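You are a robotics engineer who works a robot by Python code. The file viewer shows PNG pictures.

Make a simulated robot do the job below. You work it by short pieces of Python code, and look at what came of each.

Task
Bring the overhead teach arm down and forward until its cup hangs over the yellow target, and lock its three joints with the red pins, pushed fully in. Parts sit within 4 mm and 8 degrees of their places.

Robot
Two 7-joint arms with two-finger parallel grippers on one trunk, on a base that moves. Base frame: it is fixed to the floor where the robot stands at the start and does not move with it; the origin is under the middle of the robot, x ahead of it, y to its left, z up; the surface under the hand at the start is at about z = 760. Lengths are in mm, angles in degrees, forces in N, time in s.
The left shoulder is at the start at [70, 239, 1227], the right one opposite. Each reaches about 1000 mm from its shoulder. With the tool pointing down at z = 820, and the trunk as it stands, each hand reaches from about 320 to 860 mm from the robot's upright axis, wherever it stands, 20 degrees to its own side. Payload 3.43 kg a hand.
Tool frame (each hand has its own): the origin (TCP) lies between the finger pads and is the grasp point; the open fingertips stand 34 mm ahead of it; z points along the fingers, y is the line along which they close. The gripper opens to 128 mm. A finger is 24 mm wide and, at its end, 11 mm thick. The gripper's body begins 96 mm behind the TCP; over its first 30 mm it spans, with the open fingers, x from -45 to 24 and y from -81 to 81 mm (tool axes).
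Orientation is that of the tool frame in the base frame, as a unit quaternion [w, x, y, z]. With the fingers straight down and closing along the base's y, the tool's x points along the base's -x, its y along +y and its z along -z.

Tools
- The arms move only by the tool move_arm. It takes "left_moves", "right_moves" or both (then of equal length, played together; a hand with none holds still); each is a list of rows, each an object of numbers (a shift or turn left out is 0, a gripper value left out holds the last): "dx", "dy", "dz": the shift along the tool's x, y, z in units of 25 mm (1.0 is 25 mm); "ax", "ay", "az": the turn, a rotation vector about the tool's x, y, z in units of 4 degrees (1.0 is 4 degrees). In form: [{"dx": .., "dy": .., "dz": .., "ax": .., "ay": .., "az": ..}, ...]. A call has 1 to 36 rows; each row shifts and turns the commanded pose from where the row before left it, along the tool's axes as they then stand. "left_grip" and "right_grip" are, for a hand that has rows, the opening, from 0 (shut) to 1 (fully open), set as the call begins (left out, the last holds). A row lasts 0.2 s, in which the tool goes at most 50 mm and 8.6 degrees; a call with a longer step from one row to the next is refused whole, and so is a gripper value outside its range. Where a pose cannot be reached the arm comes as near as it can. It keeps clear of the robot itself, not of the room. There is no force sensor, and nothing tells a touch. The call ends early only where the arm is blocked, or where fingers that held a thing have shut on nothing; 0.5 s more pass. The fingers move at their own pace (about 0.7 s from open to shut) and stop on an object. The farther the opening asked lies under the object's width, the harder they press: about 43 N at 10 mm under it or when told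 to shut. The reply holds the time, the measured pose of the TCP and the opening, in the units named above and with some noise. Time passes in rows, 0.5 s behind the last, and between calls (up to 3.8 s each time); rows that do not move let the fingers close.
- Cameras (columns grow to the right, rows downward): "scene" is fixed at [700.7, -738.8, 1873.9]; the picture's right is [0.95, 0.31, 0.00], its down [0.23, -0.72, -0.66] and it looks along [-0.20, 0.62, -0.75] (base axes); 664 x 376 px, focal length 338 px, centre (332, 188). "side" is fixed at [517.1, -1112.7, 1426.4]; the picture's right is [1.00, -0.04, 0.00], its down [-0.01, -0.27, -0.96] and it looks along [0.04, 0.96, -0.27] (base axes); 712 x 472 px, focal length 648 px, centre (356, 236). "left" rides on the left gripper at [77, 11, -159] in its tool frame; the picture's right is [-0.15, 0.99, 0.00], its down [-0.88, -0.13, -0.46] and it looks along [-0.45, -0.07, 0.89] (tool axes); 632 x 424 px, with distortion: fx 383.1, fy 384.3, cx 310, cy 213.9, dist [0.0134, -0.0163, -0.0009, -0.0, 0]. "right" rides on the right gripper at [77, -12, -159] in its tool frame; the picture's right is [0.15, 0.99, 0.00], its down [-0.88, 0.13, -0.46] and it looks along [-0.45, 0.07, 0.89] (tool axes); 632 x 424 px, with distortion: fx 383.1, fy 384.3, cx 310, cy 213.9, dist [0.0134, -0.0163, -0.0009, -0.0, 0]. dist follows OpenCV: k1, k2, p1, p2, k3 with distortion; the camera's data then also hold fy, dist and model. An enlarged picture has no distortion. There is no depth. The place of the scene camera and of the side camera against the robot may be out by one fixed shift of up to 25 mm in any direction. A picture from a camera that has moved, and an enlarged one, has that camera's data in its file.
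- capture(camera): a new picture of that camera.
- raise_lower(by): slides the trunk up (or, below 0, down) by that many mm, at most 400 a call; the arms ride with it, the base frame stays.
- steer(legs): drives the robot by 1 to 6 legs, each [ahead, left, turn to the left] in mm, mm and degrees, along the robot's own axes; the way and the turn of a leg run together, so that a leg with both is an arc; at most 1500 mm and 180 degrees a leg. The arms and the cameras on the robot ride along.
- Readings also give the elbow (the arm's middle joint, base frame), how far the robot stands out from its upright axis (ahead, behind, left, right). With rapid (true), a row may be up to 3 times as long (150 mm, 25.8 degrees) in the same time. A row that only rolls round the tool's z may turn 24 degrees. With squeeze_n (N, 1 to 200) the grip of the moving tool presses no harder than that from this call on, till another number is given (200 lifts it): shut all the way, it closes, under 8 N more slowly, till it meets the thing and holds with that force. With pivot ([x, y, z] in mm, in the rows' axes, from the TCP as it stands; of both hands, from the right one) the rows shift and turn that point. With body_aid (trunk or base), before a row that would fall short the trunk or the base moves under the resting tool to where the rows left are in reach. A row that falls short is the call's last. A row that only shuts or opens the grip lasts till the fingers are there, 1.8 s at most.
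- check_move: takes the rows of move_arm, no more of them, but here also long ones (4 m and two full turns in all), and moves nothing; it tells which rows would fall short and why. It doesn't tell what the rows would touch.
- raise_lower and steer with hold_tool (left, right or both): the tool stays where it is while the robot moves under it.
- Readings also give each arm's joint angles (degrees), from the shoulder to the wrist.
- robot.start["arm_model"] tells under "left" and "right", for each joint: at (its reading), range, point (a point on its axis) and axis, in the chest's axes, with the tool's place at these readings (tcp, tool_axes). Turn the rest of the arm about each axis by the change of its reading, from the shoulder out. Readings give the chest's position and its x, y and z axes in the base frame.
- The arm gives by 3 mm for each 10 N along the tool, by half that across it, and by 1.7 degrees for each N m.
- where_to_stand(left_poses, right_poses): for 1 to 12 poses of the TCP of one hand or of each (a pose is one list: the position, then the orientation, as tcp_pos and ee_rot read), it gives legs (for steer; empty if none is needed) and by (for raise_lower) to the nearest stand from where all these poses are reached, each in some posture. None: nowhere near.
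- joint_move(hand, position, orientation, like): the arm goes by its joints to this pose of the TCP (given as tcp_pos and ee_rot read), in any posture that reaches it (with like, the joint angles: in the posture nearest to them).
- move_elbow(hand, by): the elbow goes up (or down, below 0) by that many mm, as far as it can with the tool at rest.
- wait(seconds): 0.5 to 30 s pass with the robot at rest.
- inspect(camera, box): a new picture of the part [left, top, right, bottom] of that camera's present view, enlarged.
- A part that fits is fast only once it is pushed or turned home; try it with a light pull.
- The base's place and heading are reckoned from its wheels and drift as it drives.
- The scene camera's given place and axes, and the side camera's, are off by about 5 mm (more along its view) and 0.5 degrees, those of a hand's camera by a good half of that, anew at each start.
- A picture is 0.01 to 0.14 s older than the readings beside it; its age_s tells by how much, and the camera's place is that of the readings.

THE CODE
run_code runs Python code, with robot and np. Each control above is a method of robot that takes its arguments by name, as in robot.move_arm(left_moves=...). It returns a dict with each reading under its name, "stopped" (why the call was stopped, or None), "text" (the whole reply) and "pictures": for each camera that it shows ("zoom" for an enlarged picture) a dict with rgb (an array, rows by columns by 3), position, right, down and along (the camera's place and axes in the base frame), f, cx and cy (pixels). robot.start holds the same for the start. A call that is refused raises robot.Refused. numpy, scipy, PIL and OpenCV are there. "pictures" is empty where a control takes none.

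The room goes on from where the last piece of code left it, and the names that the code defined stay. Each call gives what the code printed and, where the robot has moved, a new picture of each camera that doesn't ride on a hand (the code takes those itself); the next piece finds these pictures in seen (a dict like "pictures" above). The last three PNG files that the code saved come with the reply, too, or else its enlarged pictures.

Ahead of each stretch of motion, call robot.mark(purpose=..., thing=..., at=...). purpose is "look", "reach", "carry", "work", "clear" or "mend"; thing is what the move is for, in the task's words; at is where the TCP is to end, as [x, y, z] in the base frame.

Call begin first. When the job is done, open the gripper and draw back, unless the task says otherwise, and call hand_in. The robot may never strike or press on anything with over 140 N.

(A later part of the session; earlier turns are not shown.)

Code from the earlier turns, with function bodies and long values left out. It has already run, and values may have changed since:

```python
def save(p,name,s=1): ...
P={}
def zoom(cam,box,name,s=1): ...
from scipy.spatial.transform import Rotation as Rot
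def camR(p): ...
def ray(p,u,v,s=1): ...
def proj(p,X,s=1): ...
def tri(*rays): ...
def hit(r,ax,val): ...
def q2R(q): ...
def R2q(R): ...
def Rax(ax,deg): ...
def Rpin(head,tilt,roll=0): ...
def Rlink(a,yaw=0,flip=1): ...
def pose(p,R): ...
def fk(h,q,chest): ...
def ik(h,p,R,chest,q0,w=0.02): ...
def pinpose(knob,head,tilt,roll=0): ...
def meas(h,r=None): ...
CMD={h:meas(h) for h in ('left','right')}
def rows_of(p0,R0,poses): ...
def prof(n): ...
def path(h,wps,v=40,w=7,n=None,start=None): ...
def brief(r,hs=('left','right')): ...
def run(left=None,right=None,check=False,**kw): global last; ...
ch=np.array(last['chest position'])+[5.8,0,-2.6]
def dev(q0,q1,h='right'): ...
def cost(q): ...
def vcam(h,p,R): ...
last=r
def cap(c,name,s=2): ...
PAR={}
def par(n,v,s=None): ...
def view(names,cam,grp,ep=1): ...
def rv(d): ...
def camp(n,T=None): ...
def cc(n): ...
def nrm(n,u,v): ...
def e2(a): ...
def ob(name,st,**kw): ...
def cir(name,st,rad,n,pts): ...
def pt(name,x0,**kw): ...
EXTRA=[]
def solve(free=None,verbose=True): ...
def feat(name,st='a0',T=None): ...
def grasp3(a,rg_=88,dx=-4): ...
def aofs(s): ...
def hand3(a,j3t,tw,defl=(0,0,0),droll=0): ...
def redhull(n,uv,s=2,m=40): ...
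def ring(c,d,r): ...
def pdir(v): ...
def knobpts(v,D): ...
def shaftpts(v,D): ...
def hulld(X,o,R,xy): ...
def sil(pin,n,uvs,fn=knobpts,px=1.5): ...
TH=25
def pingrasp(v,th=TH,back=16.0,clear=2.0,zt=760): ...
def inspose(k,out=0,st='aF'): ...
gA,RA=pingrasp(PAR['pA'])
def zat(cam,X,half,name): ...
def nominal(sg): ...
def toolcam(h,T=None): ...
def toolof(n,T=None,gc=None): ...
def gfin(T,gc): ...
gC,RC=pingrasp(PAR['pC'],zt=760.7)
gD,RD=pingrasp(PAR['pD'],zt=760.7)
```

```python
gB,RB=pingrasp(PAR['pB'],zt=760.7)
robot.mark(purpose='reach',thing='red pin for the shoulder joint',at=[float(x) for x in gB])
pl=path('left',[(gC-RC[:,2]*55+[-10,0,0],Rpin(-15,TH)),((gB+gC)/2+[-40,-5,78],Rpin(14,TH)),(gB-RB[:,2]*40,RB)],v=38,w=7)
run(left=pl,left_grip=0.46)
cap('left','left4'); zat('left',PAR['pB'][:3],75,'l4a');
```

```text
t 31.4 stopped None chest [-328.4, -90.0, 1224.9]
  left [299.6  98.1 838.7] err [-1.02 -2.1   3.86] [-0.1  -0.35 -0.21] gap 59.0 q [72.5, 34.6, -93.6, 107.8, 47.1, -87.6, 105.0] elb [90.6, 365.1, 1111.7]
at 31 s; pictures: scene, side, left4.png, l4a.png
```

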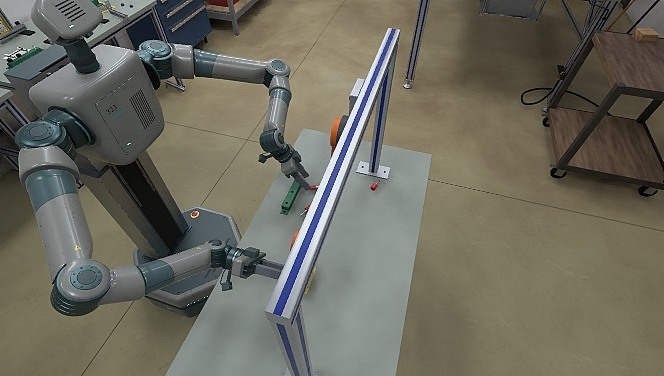

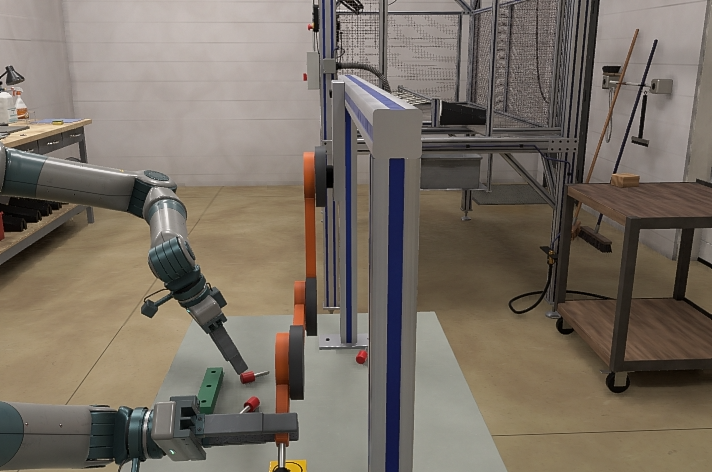

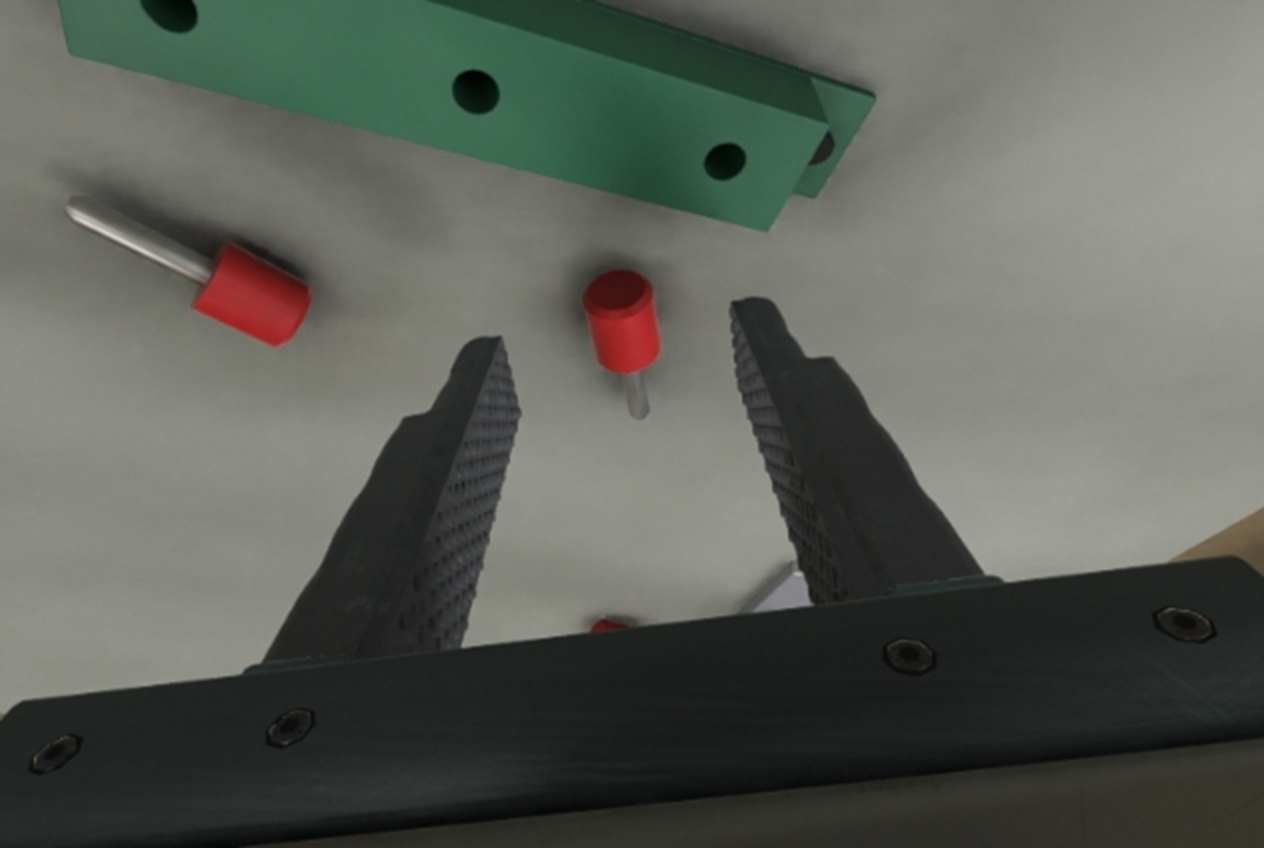

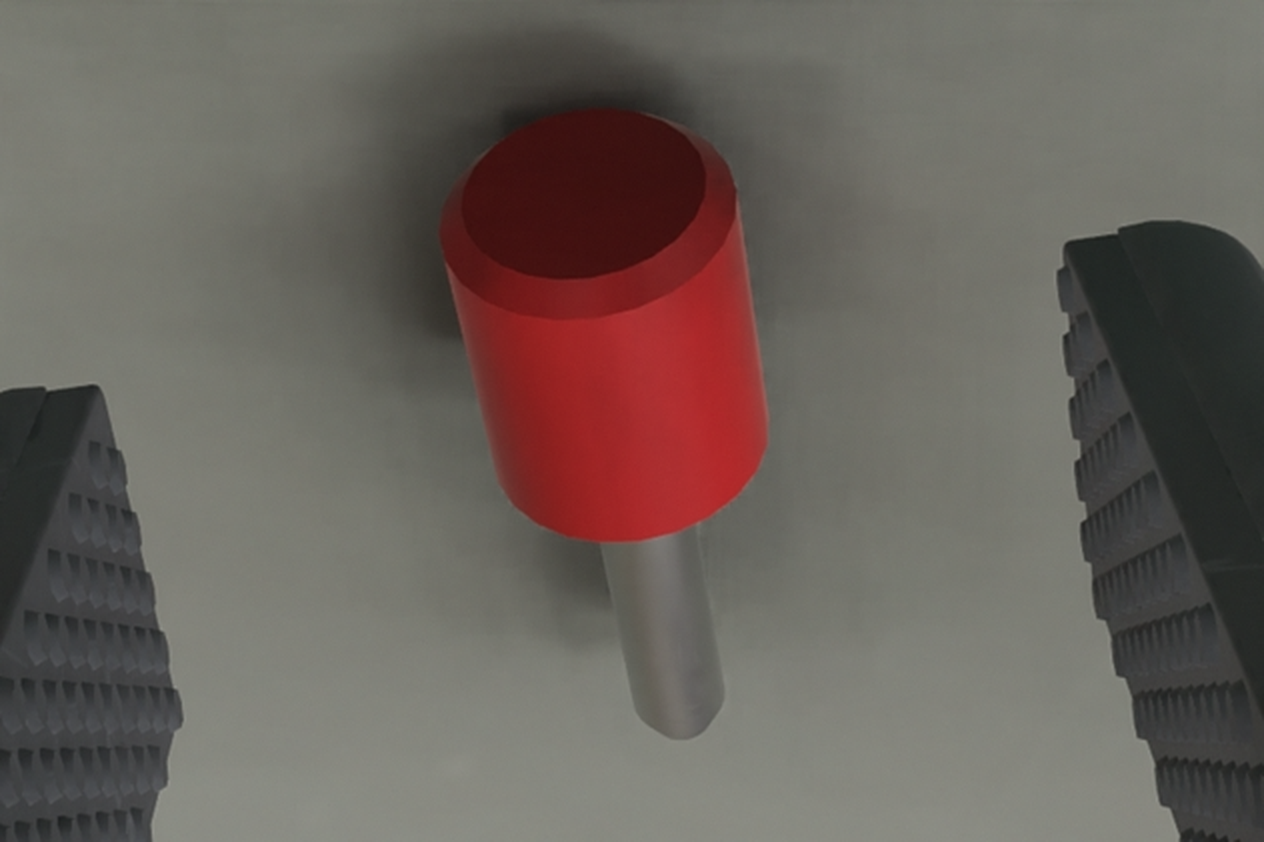

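```python
view(['left4','l4a'],'left','l4')
sil('pB','l4a',redhull('l4a',(610,380)),px=2); sil('pB','l4a',[(602,548),(618,630),(635,710),(682,740),(724,695),(711,610),(697,530)],shaftpts,1.5)
sil('pA','left4',redhull('left4',(255,295))); sil('pA','left4',[(210,259),(85,197),(66,207),(74,222),(200,283)],shaftpts,.8)
ob('k2',None,left4=(475,91)); ob('k3',None,left4=(725,161))
solve(verbose=['J1','yaw','m_left','pA','pB','pD','g_l4'])
def corr(h,p,R,n=None):
    pm,Rm=meas(h)
    if n: 
        p2,R2=toolof(n); pm=(pm+p2)/2; Rm=Rot.from_matrix([Rm,R2]).mean().as_matrix()
    return np.array(p)+CMD[h][0]-pm, CMD[h][1]@Rm.T@R
gB,RB=pingrasp(PAR['pB'],zt=760.7)
run(left=path('left',[corr('left',gB,RB,'l4a')],v=11)); print(meas('left')[0]-gB)
zat('left',PAR['pB'][:3],75,'l5a'); zat('side',PAR['pB'][:3]+[-20,0,10],60,'sz7');
```

```text
m_left [-0.86  0.38  0.33  0.01  0.06  0.52] +- [0.39 0.58 0.82 0.1  0.1  0.12]
J1 [ 464.33  -21.05 1220.01] +- [0.65 0.73 0.61]
yaw [1.09] +- [0.09]
pA [ 346.63   -4.97  771.61 -114.5    -0.27] +- [0.64 0.47 0.73 0.31 0.32]
pB [341.5  121.27 772.03  27.63   0.07] +- [0.68 0.46 0.77 0.2  0.31]
pD [577.58 212.33 771.82  72.81   0.13] +- [0.76 0.64 0.67 0.46 0.35]
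g_l4 [ 0.16 -0.53 -0.32  0.18  0.    0.07] +- [0.36 0.45 0.39 0.11 0.08 0.09]
rms 0.4389262094050087 bad [] []
t 33.2 stopped None chest [-327.7, -90.0, 1224.9]
  left [317.6 109.9 796.4] err [0.16 0.46 1.5 ] [-0.19 -0.14 -0.05] gap 59.0 q [69.5, 33.8, -94.2, 101.5, 44.7, -83.1, 102.1] elb [84.5, 356.0, 1091.3]
[ 1.38  1.87 -2.19]
at 33 s; pictures: scene, side, l5a.png, sz7.png
```

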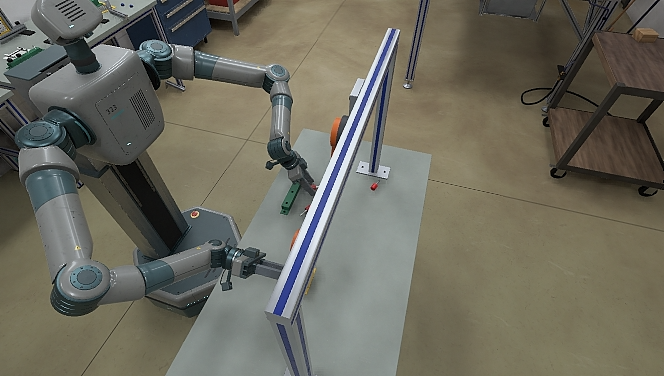

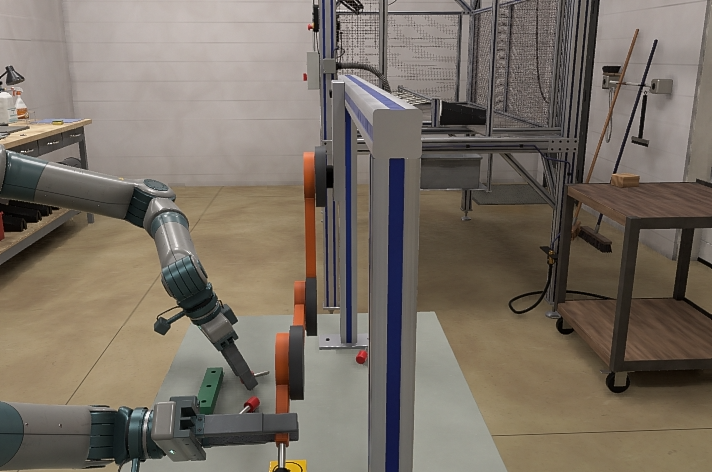

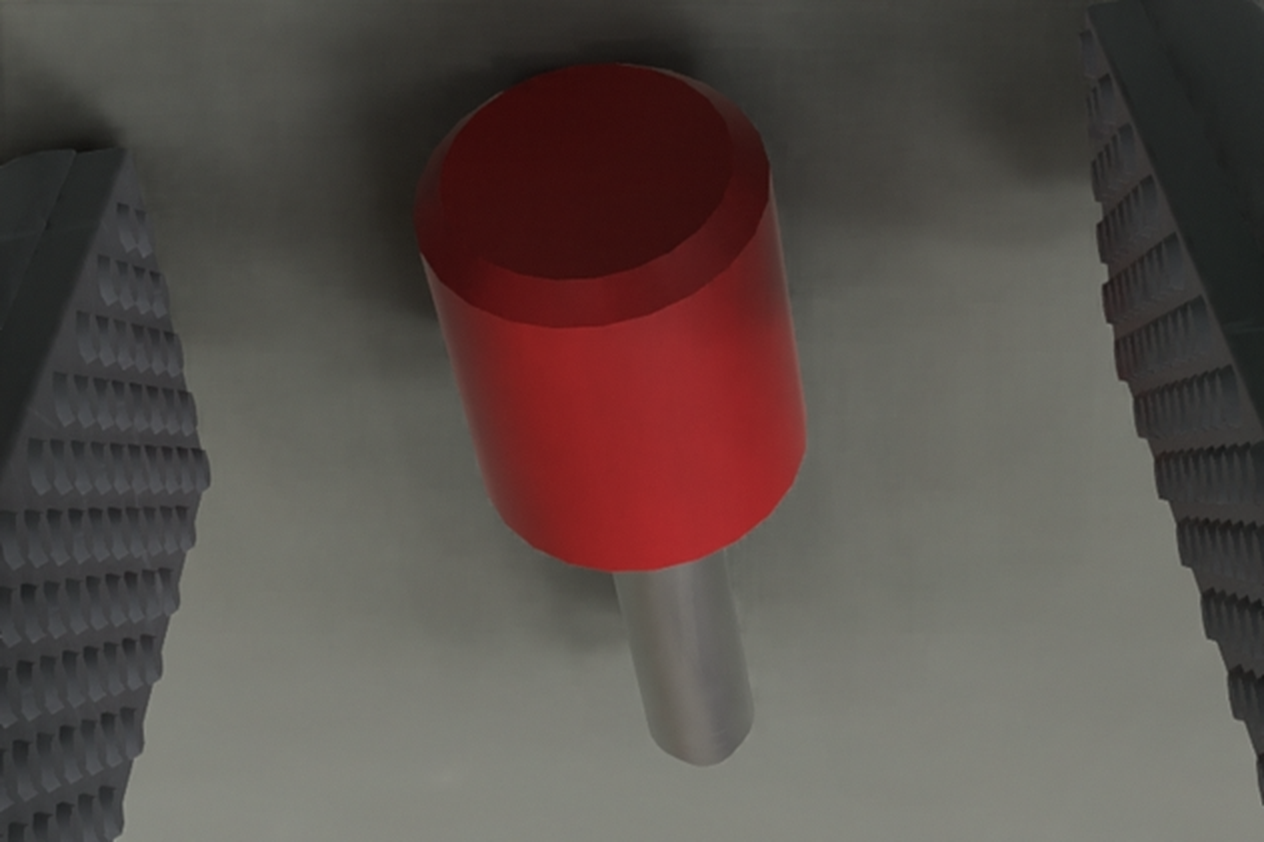

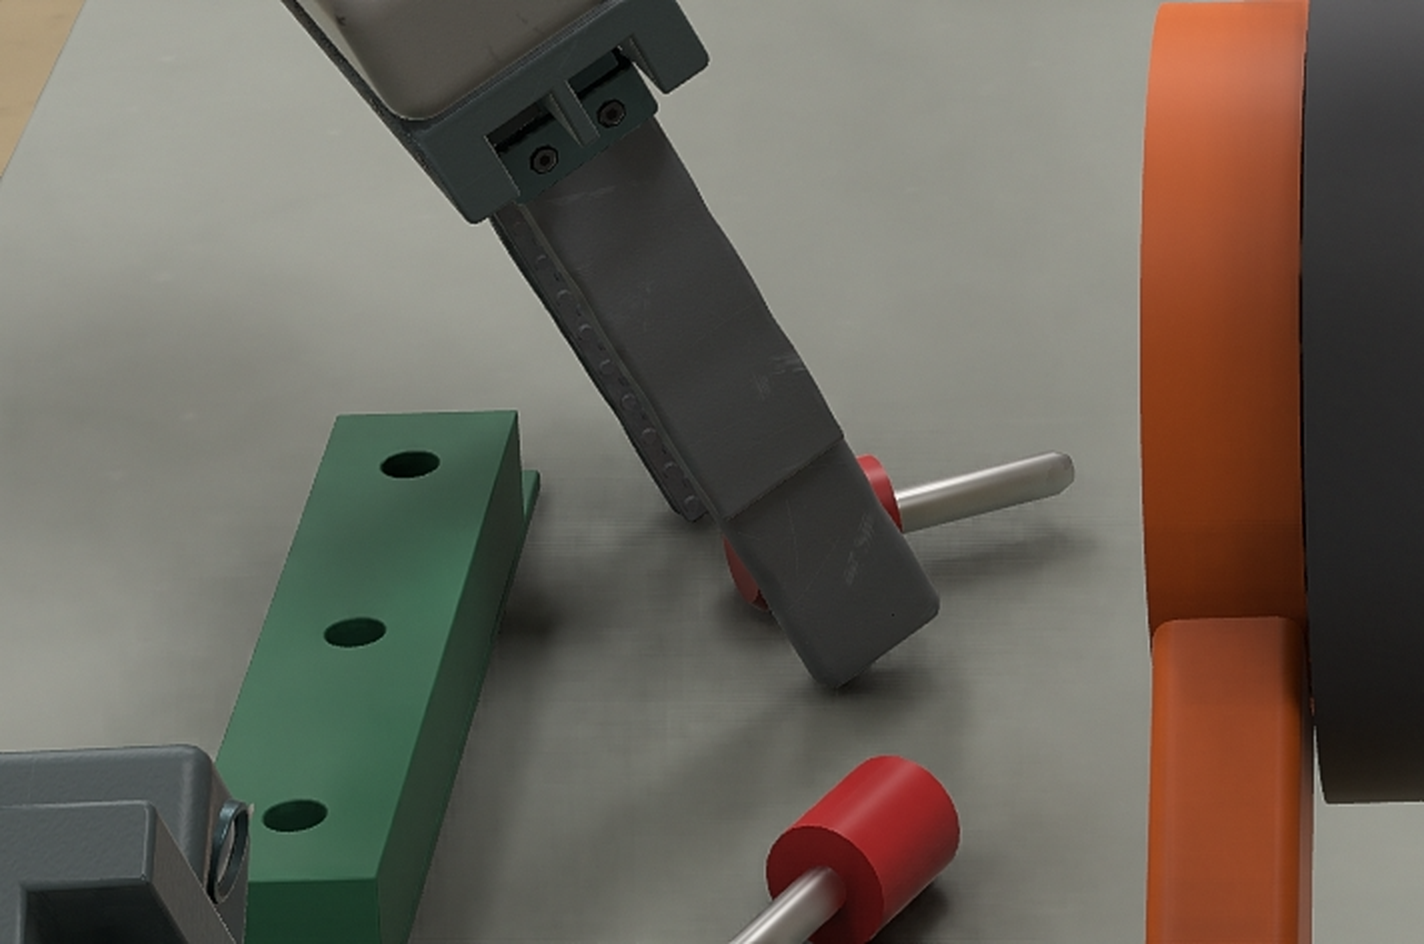

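```python
run(left=[(CMD['left'][0]+[-1.8,-1.9,1.2],CMD['left'][1])]); print(meas('left')[0]-gB)
run(left=[CMD['left']],left_grip=0); print(meas('left')[0]-gB)
zat('left',PAR['pB'][:3],75,'l6a');
```

```text
t 33.7 stopped None chest [-327.7, -90.1, 1224.9]
  left [315.  107.9 799.3] err [-0.64  0.36  3.2 ] [-0.17 -0.13 -0.16] gap 59.0 q [69.5, 33.8, -94.2, 102.0, 44.6, -83.4, 102.4] elb [84.5, 356.0, 1091.3]
[-1.22 -0.13  0.71]
t 34.5 stopped None chest [-327.7, -90.1, 1224.9]
  left [315.5 108.3 799.1] err [-0.14  0.76  3.  ] [-0.33 -0.06 -0.07] gap 20.5 q [69.4, 33.8, -94.1, 101.9, 44.7, -83.2, 102.3] elb [83.4, 358.5, 1092.3]
[-0.72  0.27  0.51]
at 35 s; pictures: scene, side, l6a.png
```

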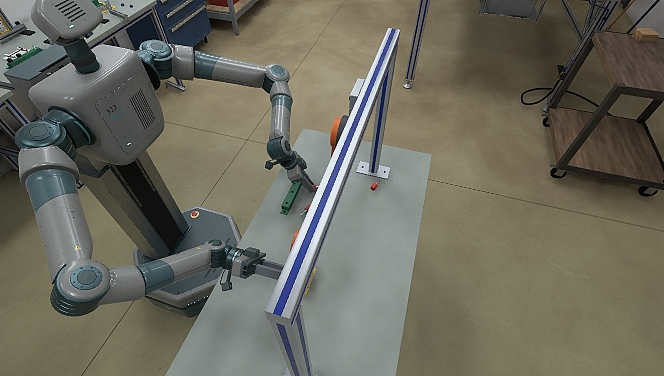

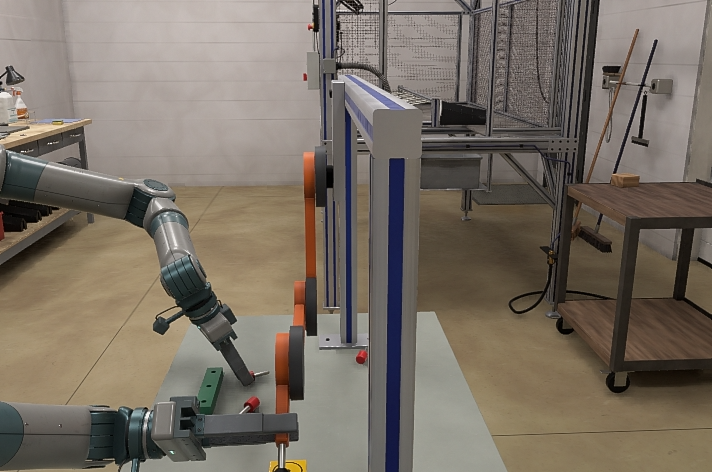

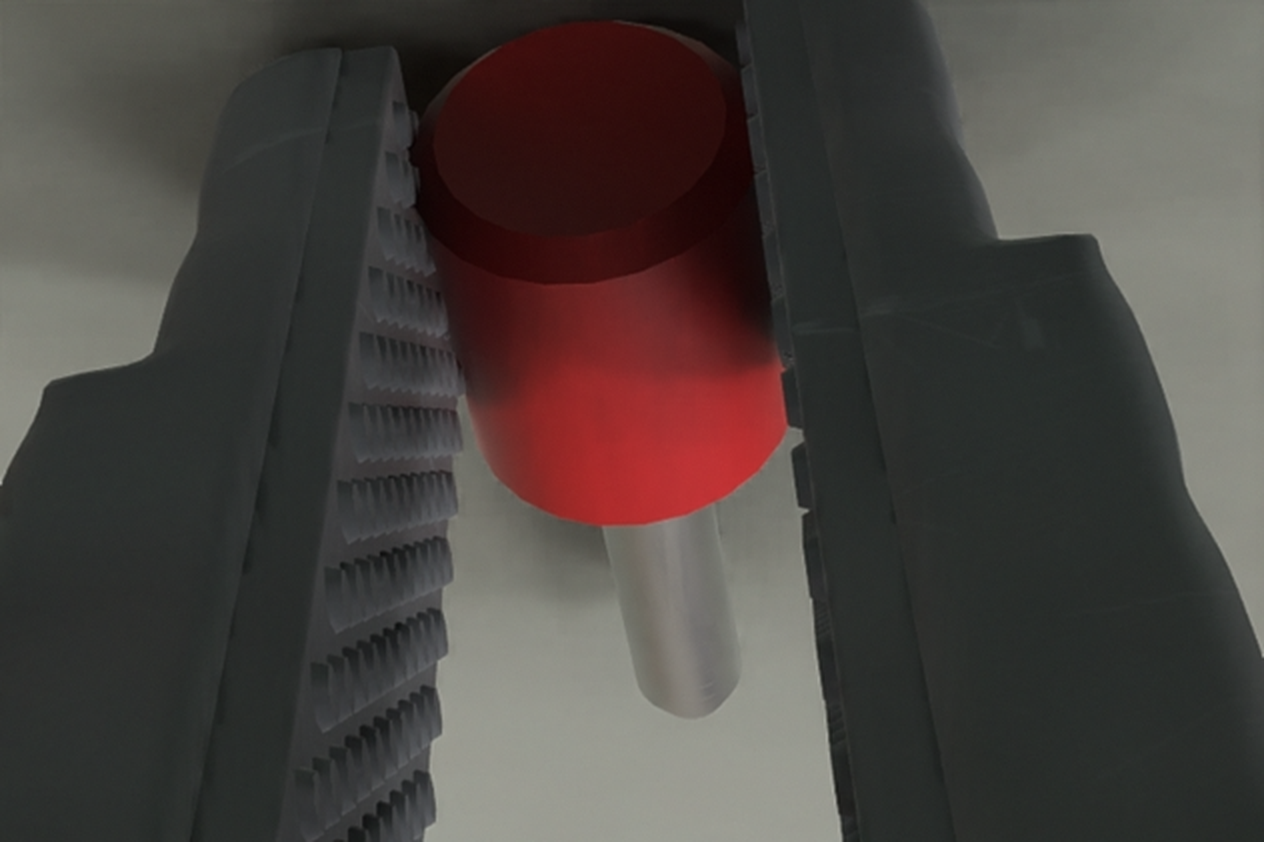

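```python
p1,R1=inspose(1,58)
robot.mark(purpose='carry',thing='red pin to the shoulder joint of the teach arm',at=[float(x) for x in inspose(1)[0]])
pl=path('left',[(CMD['left'][0]+[0,-3,50],Rpin(27,TH)),(p1+[0,0,-2],R1)],v=42,w=7)
run(left=pl); brief(last,['right'])
cap('left','left7'); zat('left',feat('H1','aF')+[0,-5,0],90,'l7a'); zat('side',feat('H1','aF')+[-30,0,0],60,'sz8');
```

```text
t 37.8 stopped None chest [-327.2, -92.2, 1226.5]
  left [ 374.7    4.4 1240.8] err [-2.58 -0.82  3.41] [ 0.09 -0.18  0.11] gap 20.5 q [104.9, 22.8, -76.4, 88.2, 79.8, -99.5, 64.3] elb [128.7, 283.8, 1338.3]
t 37.8 stopped None chest [-327.2, -92.2, 1226.5]
  right [ 428.9 -353.6  939.5] err [ 0.11  9.   -1.27] [-1.49 -0.49  0.48] gap 32.4 q [75.2, 44.0, -115.7, 102.4, -35.1, -69.6, 77.8] elb [51.2, -607.4, 1128.3]
at 38 s; pictures: scene, side, left7.png, l7a.png, sz8.png
```

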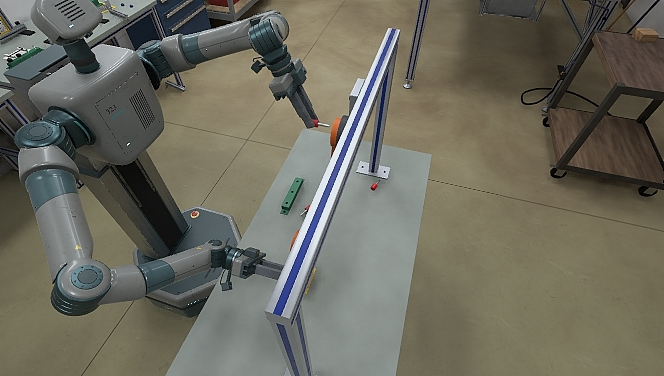

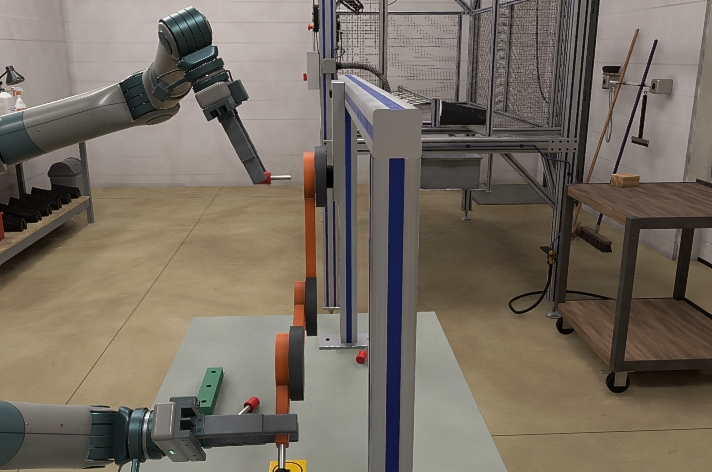

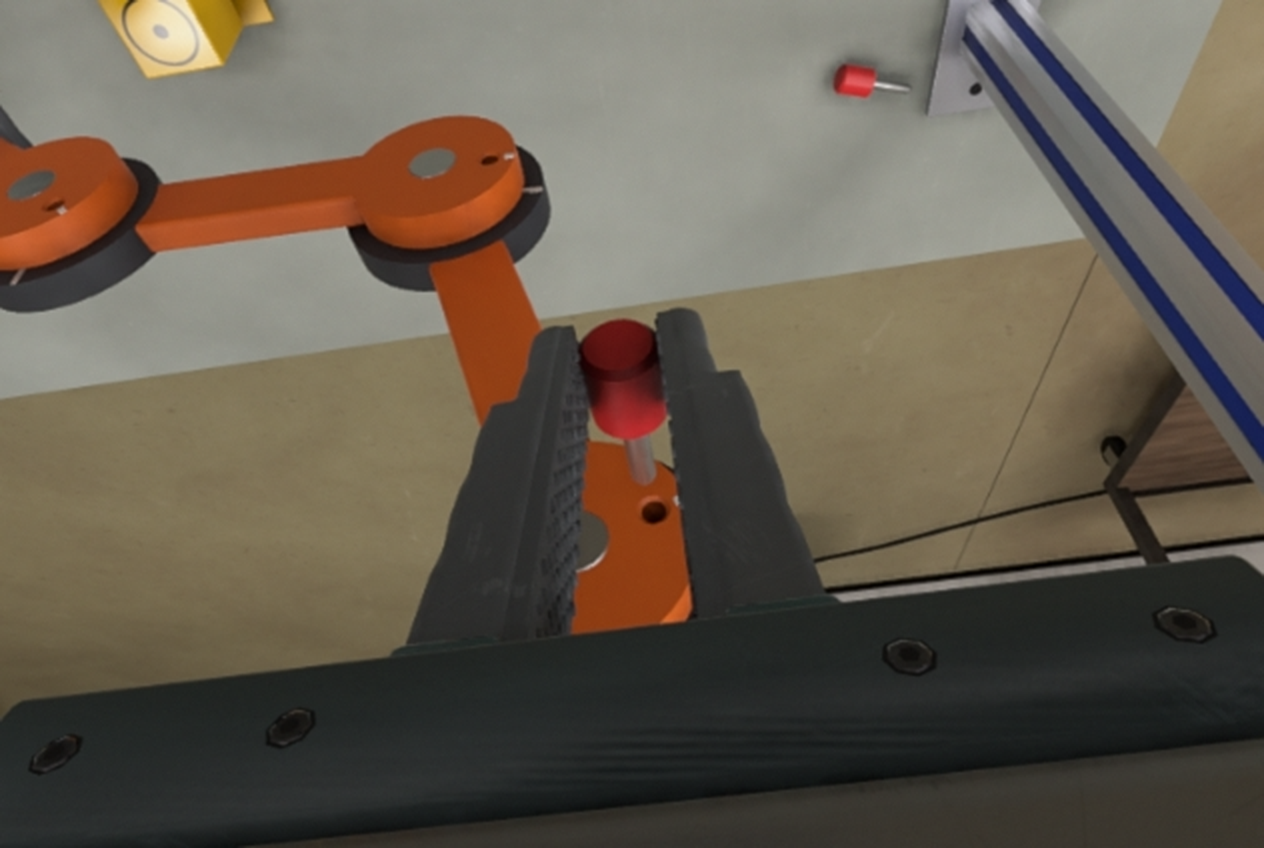

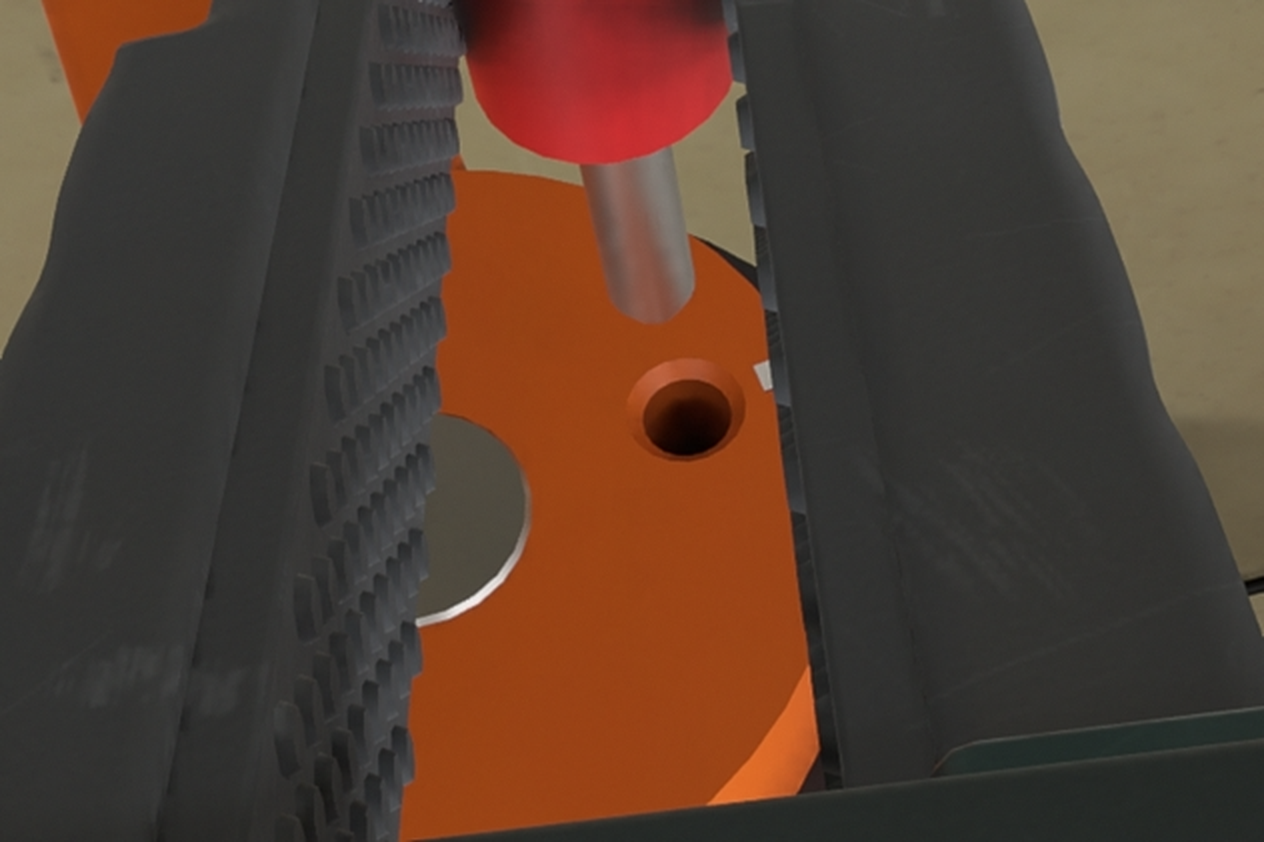

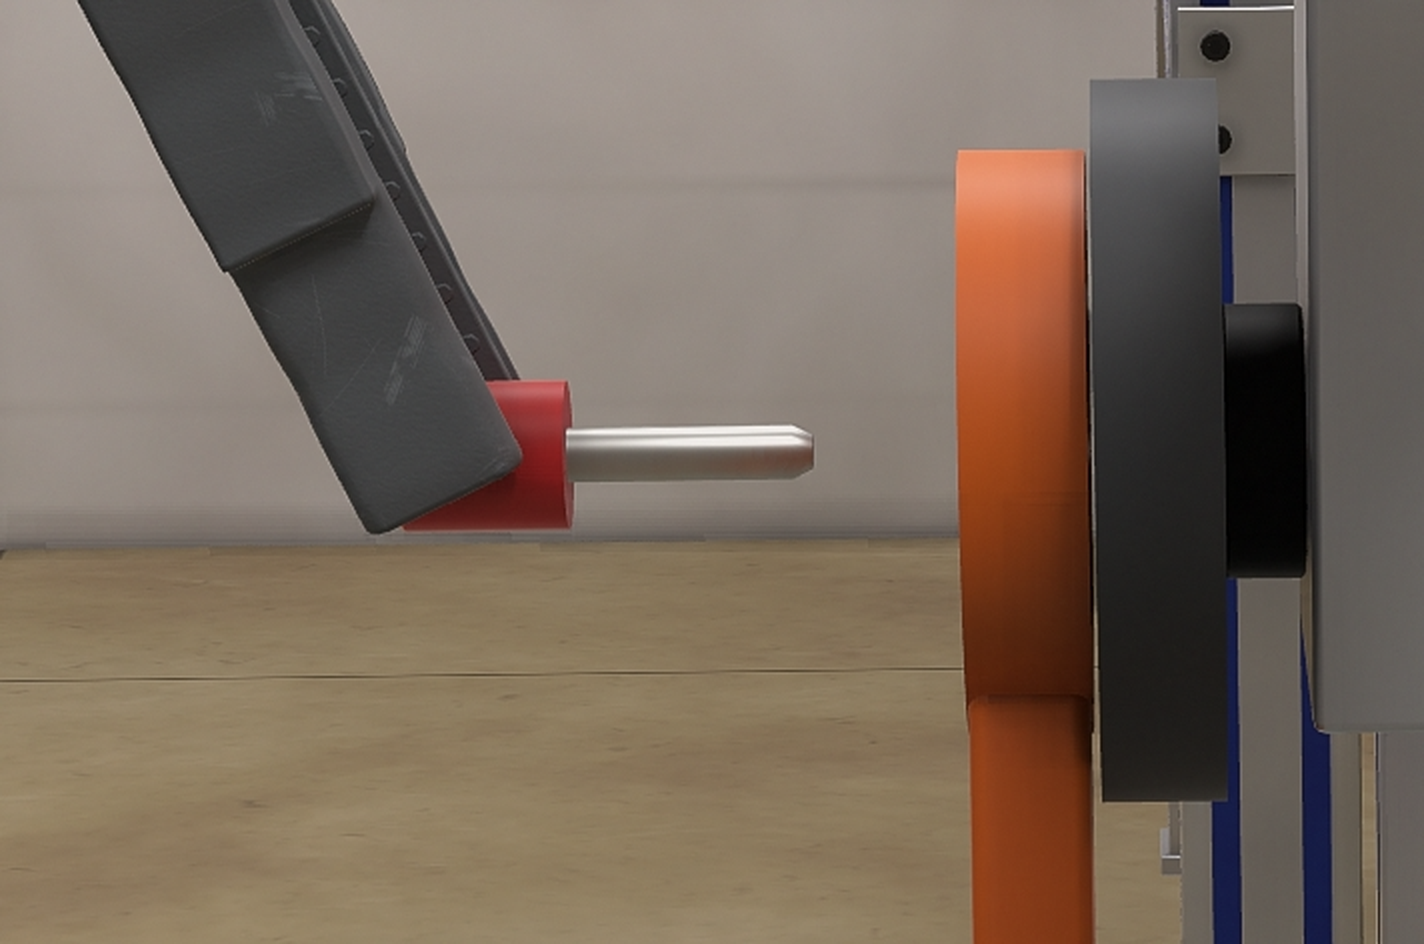

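```python
zoom('left',[165,45,295,150],'l7b',2); zoom('left',[0,60,120,165],'l7c',2); cap('right','right9');
```

```text
at 38 s; pictures: l7b.png, l7c.png, right9.png
```

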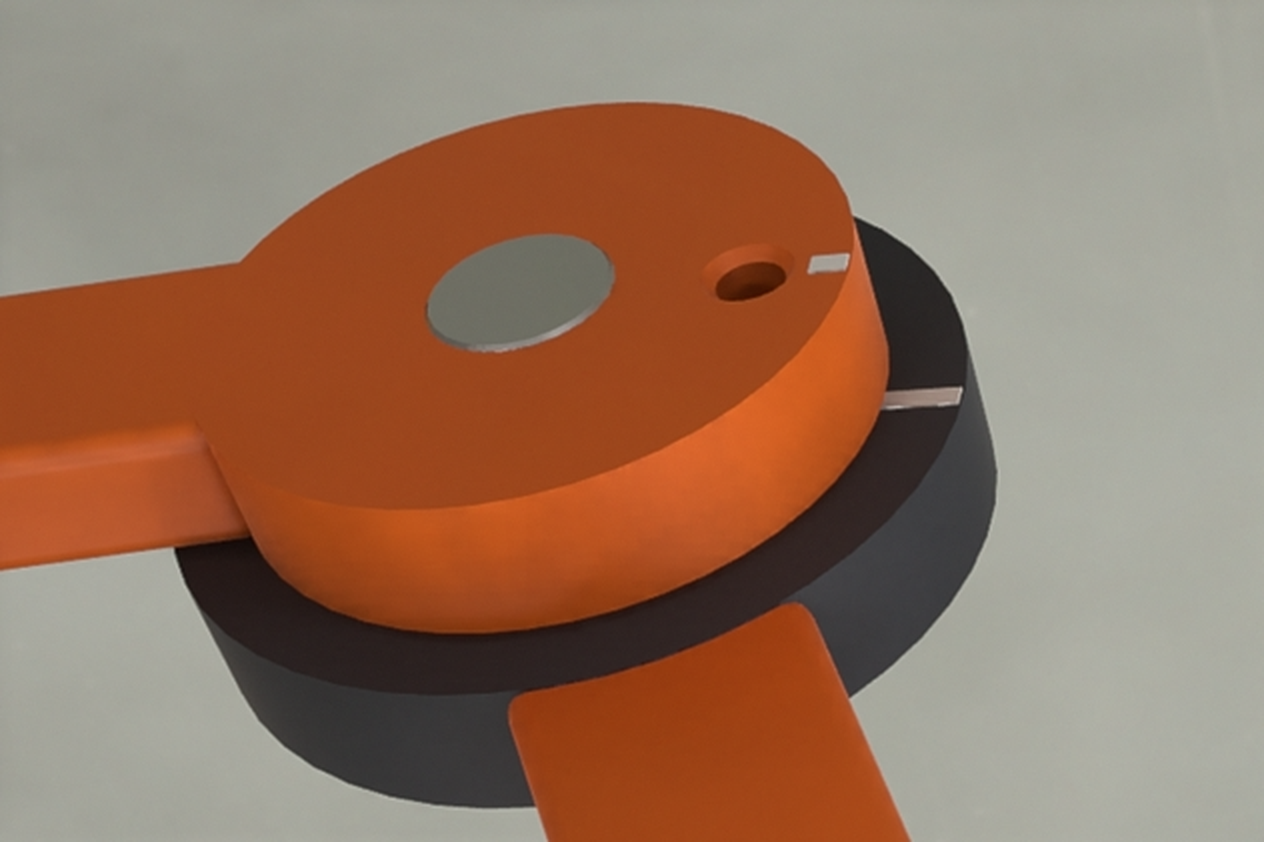

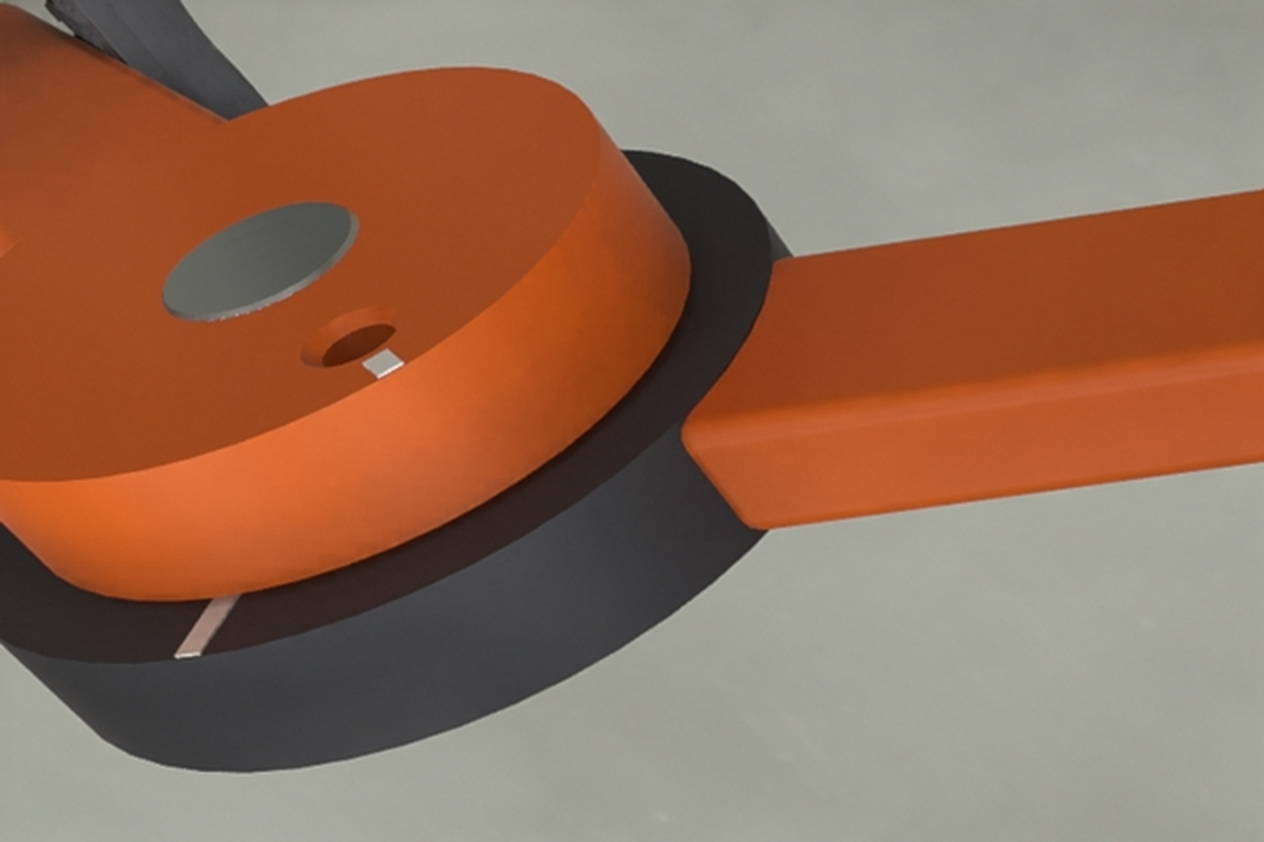

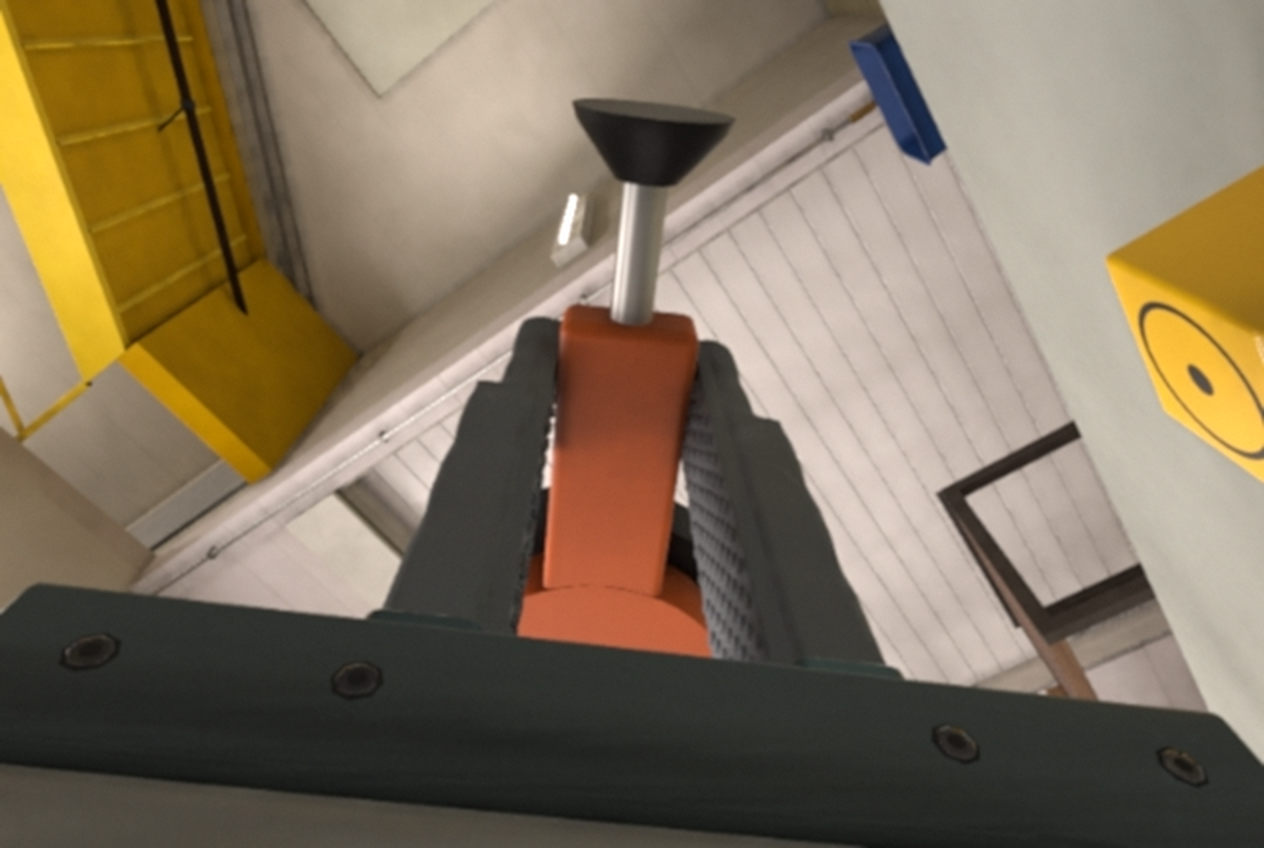

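```python
view(['left7','l7a','l7b','l7c'],'left','l7'); view(['right9'],'right','r9'); view(['sz8'],'side','s',0)
par('a9',[-106,-176,-139])
ob('H1','a9',l7a=(685,410)); ob('C2','a9',l7b=(520,290)); ob('H2','a9',l7b=(747,272)); ob('M2','a9',l7b=(828,263)); ob('S2','a9',l7b=(961,395))
ob('C3','a9',l7c=(259,258)); ob('H3','a9',l7c=(350,337)); ob('M3','a9',l7c=(383,362)); ob('S3','a9',l7c=(187,655)); ob('U3','a9',right9=(653,111)); ob('tgt',None,right9=(1200,380),left7=(161,31)); ob('b2',None,left7=(975,89))
def dsil(name,st,n,uvs,px=1):
    d=np.array([nrm(n,*uv) for uv in uvs]); xy=d[:,:2]/d[:,2:]; s=px/P[n]['f']
    def g(T,gc):
        ax=rv([0,0,T['yaw'][0]])[:,0]; c=feat(name,st,T); r=T['Ro' if name[0]=='J' else 'Rg'][0]
        return hulld(np.vstack([ring(c,ax,r),ring(c+18*ax,ax,r)]),*gc(n),xy)/s
    g.tag=(name,n); EXTRA.append(g)
dsil('J1','a9','sz8',[(1020,150),(956,380),(958,550)]); dsil('G1','a9','sz8',[(1150,79),(1165,801)])
par('q1',[404,4,1215,1,0],[50,50,50,1,3])
sil('q1','sz8',[(490,381),(560,380),(574,455),(560,528),(420,530)],knobpts,1); sil('q1','sz8',[(575,428),(680,426),(790,425),(814,450),(790,478),(680,480),(575,482)],shaftpts,1)
sil('q1','l7a',[(478,95),(505,133),(550,156),(600,164),(660,152),(705,123),(730,85)],knobpts,1.5); sil('q1','l7a',[(581,168),(595,235),(610,297),(650,324),(694,285),(684,215),(673,152)],shaftpts,1.5)
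solve(verbose=['J1','yaw','lay','m_left','m_side','a9','lock','ho','q1','g_l7','tgt','D','rh'])
def miss(pin,k,st):
    v=PAR[pin]; H=feat('H%d'%k,st); Q=rv([0,0,PAR['yaw'][0]]); tip=v[:3]+pdir(v)*36
    print('tip-hole',Q.T@(tip-H),'knobface-hole',Q.T@(v[:3]-H),'yaw err',v[3]-PAR['yaw'][0],'pitch',v[4])
miss('q1',1,'a9')
p,R=toolof('l7a'); print(R.T@(PAR['q1'][:3]-p),R.T@pdir(PAR['q1']))
for a1 in (-104,-105,-106):
    T=dict(PAR); T['tmp']=np.cumsum([a1,*PAR['lock'][1:]]); print(T['tmp'],feat('U3','tmp',T)-PAR['tgt'])
c=cc('l7a'); ax=feat('H1','a9')[0]
print('chamfer dia',np.linalg.norm(hit(ray(c,626,412,2),0,ax)-hit(ray(c,745,406,2),0,ax)),'bore',np.linalg.norm(hit(ray(c,643,420,2),0,ax+2)-hit(ray(c,731,415,2),0,ax+2)))
```

```text
m_left [-0.8   0.23  0.78 -0.02  0.06  0.44] +- [0.35 0.52 0.77 0.08 0.09 0.1 ]
m_side [-0.59  8.18 -6.26  0.27  0.09  0.09] +- [2.66 2.01 1.91 0.15 0.17 0.15]
J1 [ 464.15  -21.13 1220.25] +- [0.58 0.47 0.57]
yaw [1.07] +- [0.08]
lay [18.92] +- [0.12]
rh [28.83] +- [0.14]
lock [-104.    -70.18   84.67] +- [20.    0.51  0.36]
tgt [ 439.9  -277.6   821.57] +- [0.77 0.59 0.69]
ho [ 89.92 184.96 185.16] +- [0.46 0.36 0.29]
D [10.74 25.76  1.58  3.95 36.08] +- [0.03 0.14 0.2  0.04 0.15]
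g_l7 [ 0.05 -0.02  0.27 -0.03  0.02 -0.06] +- [0.36 0.34 0.4  0.07 0.07 0.08]
a9 [-106.22 -177.87 -139.71] +- [0.11 0.13 0.24]
q1 [ 404.89    4.74 1214.51    0.97    0.22] +- [0.62 0.43 0.58 0.34 0.29]
rms 0.44325935919513487 bad [] []
tip-hole [-22.76  -0.76   2.49] knobface-hole [-58.76  -0.7    2.35] yaw err -0.10138648214809853 pitch 0.21652642410130482
[-16.48   0.09  37.27] [-0.91 -0.    0.42]
[-104.   -174.18  -89.51] [0.61 5.07 5.01]
[-105.   -175.18  -90.51] [ 0.74 -1.76  9.45]
[-106.   -176.18  -91.51] [ 0.86 -8.51 14.01]
chamfer dia 11.783148956290155 bore 8.770907536641307
at 38 s; pictures: none, as the robot has not moved
```

```python
Q=rv([0,0,PAR['yaw'][0]])
pl=path('left',[(CMD['left'][0]+Q@[18.5,0.75,-2.4],CMD['left'][1])],n=4)
pr=path('right',[(CMD['right'][0]+Q@[0,6,-11],CMD['right'][1])],n=4)
run(left=pl,right=pr)
BOXP=[235,170,415,290]
zoom('left',BOXP,'l8a',2); zoom('left',[0,20,300,160],'l8b',2); zoom('side',[228,137,348,216],'sz9',2);
```

```text
t 39.8 stopped None chest [-328.3, -89.6, 1228.2]
  left [ 393.9    4.1 1237.9] err [-1.86 -2.22  2.91] [ 0.09 -0.18  0.11] gap 20.5 q [104.3, 21.9, -76.7, 84.4, 78.6, -98.4, 61.5] elb [131.6, 280.2, 1336.4]
  right [ 429.4 -351.4  932.7] err [0.72 5.2  2.93] [-0.9 -0.3  0.5] gap 32.1 q [73.9, 43.3, -115.2, 101.3, -35.7, -69.7, 78.7] elb [55.6, -603.6, 1122.4]
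at 40 s; pictures: scene, side, l8a.png, l8b.png, sz9.png
```

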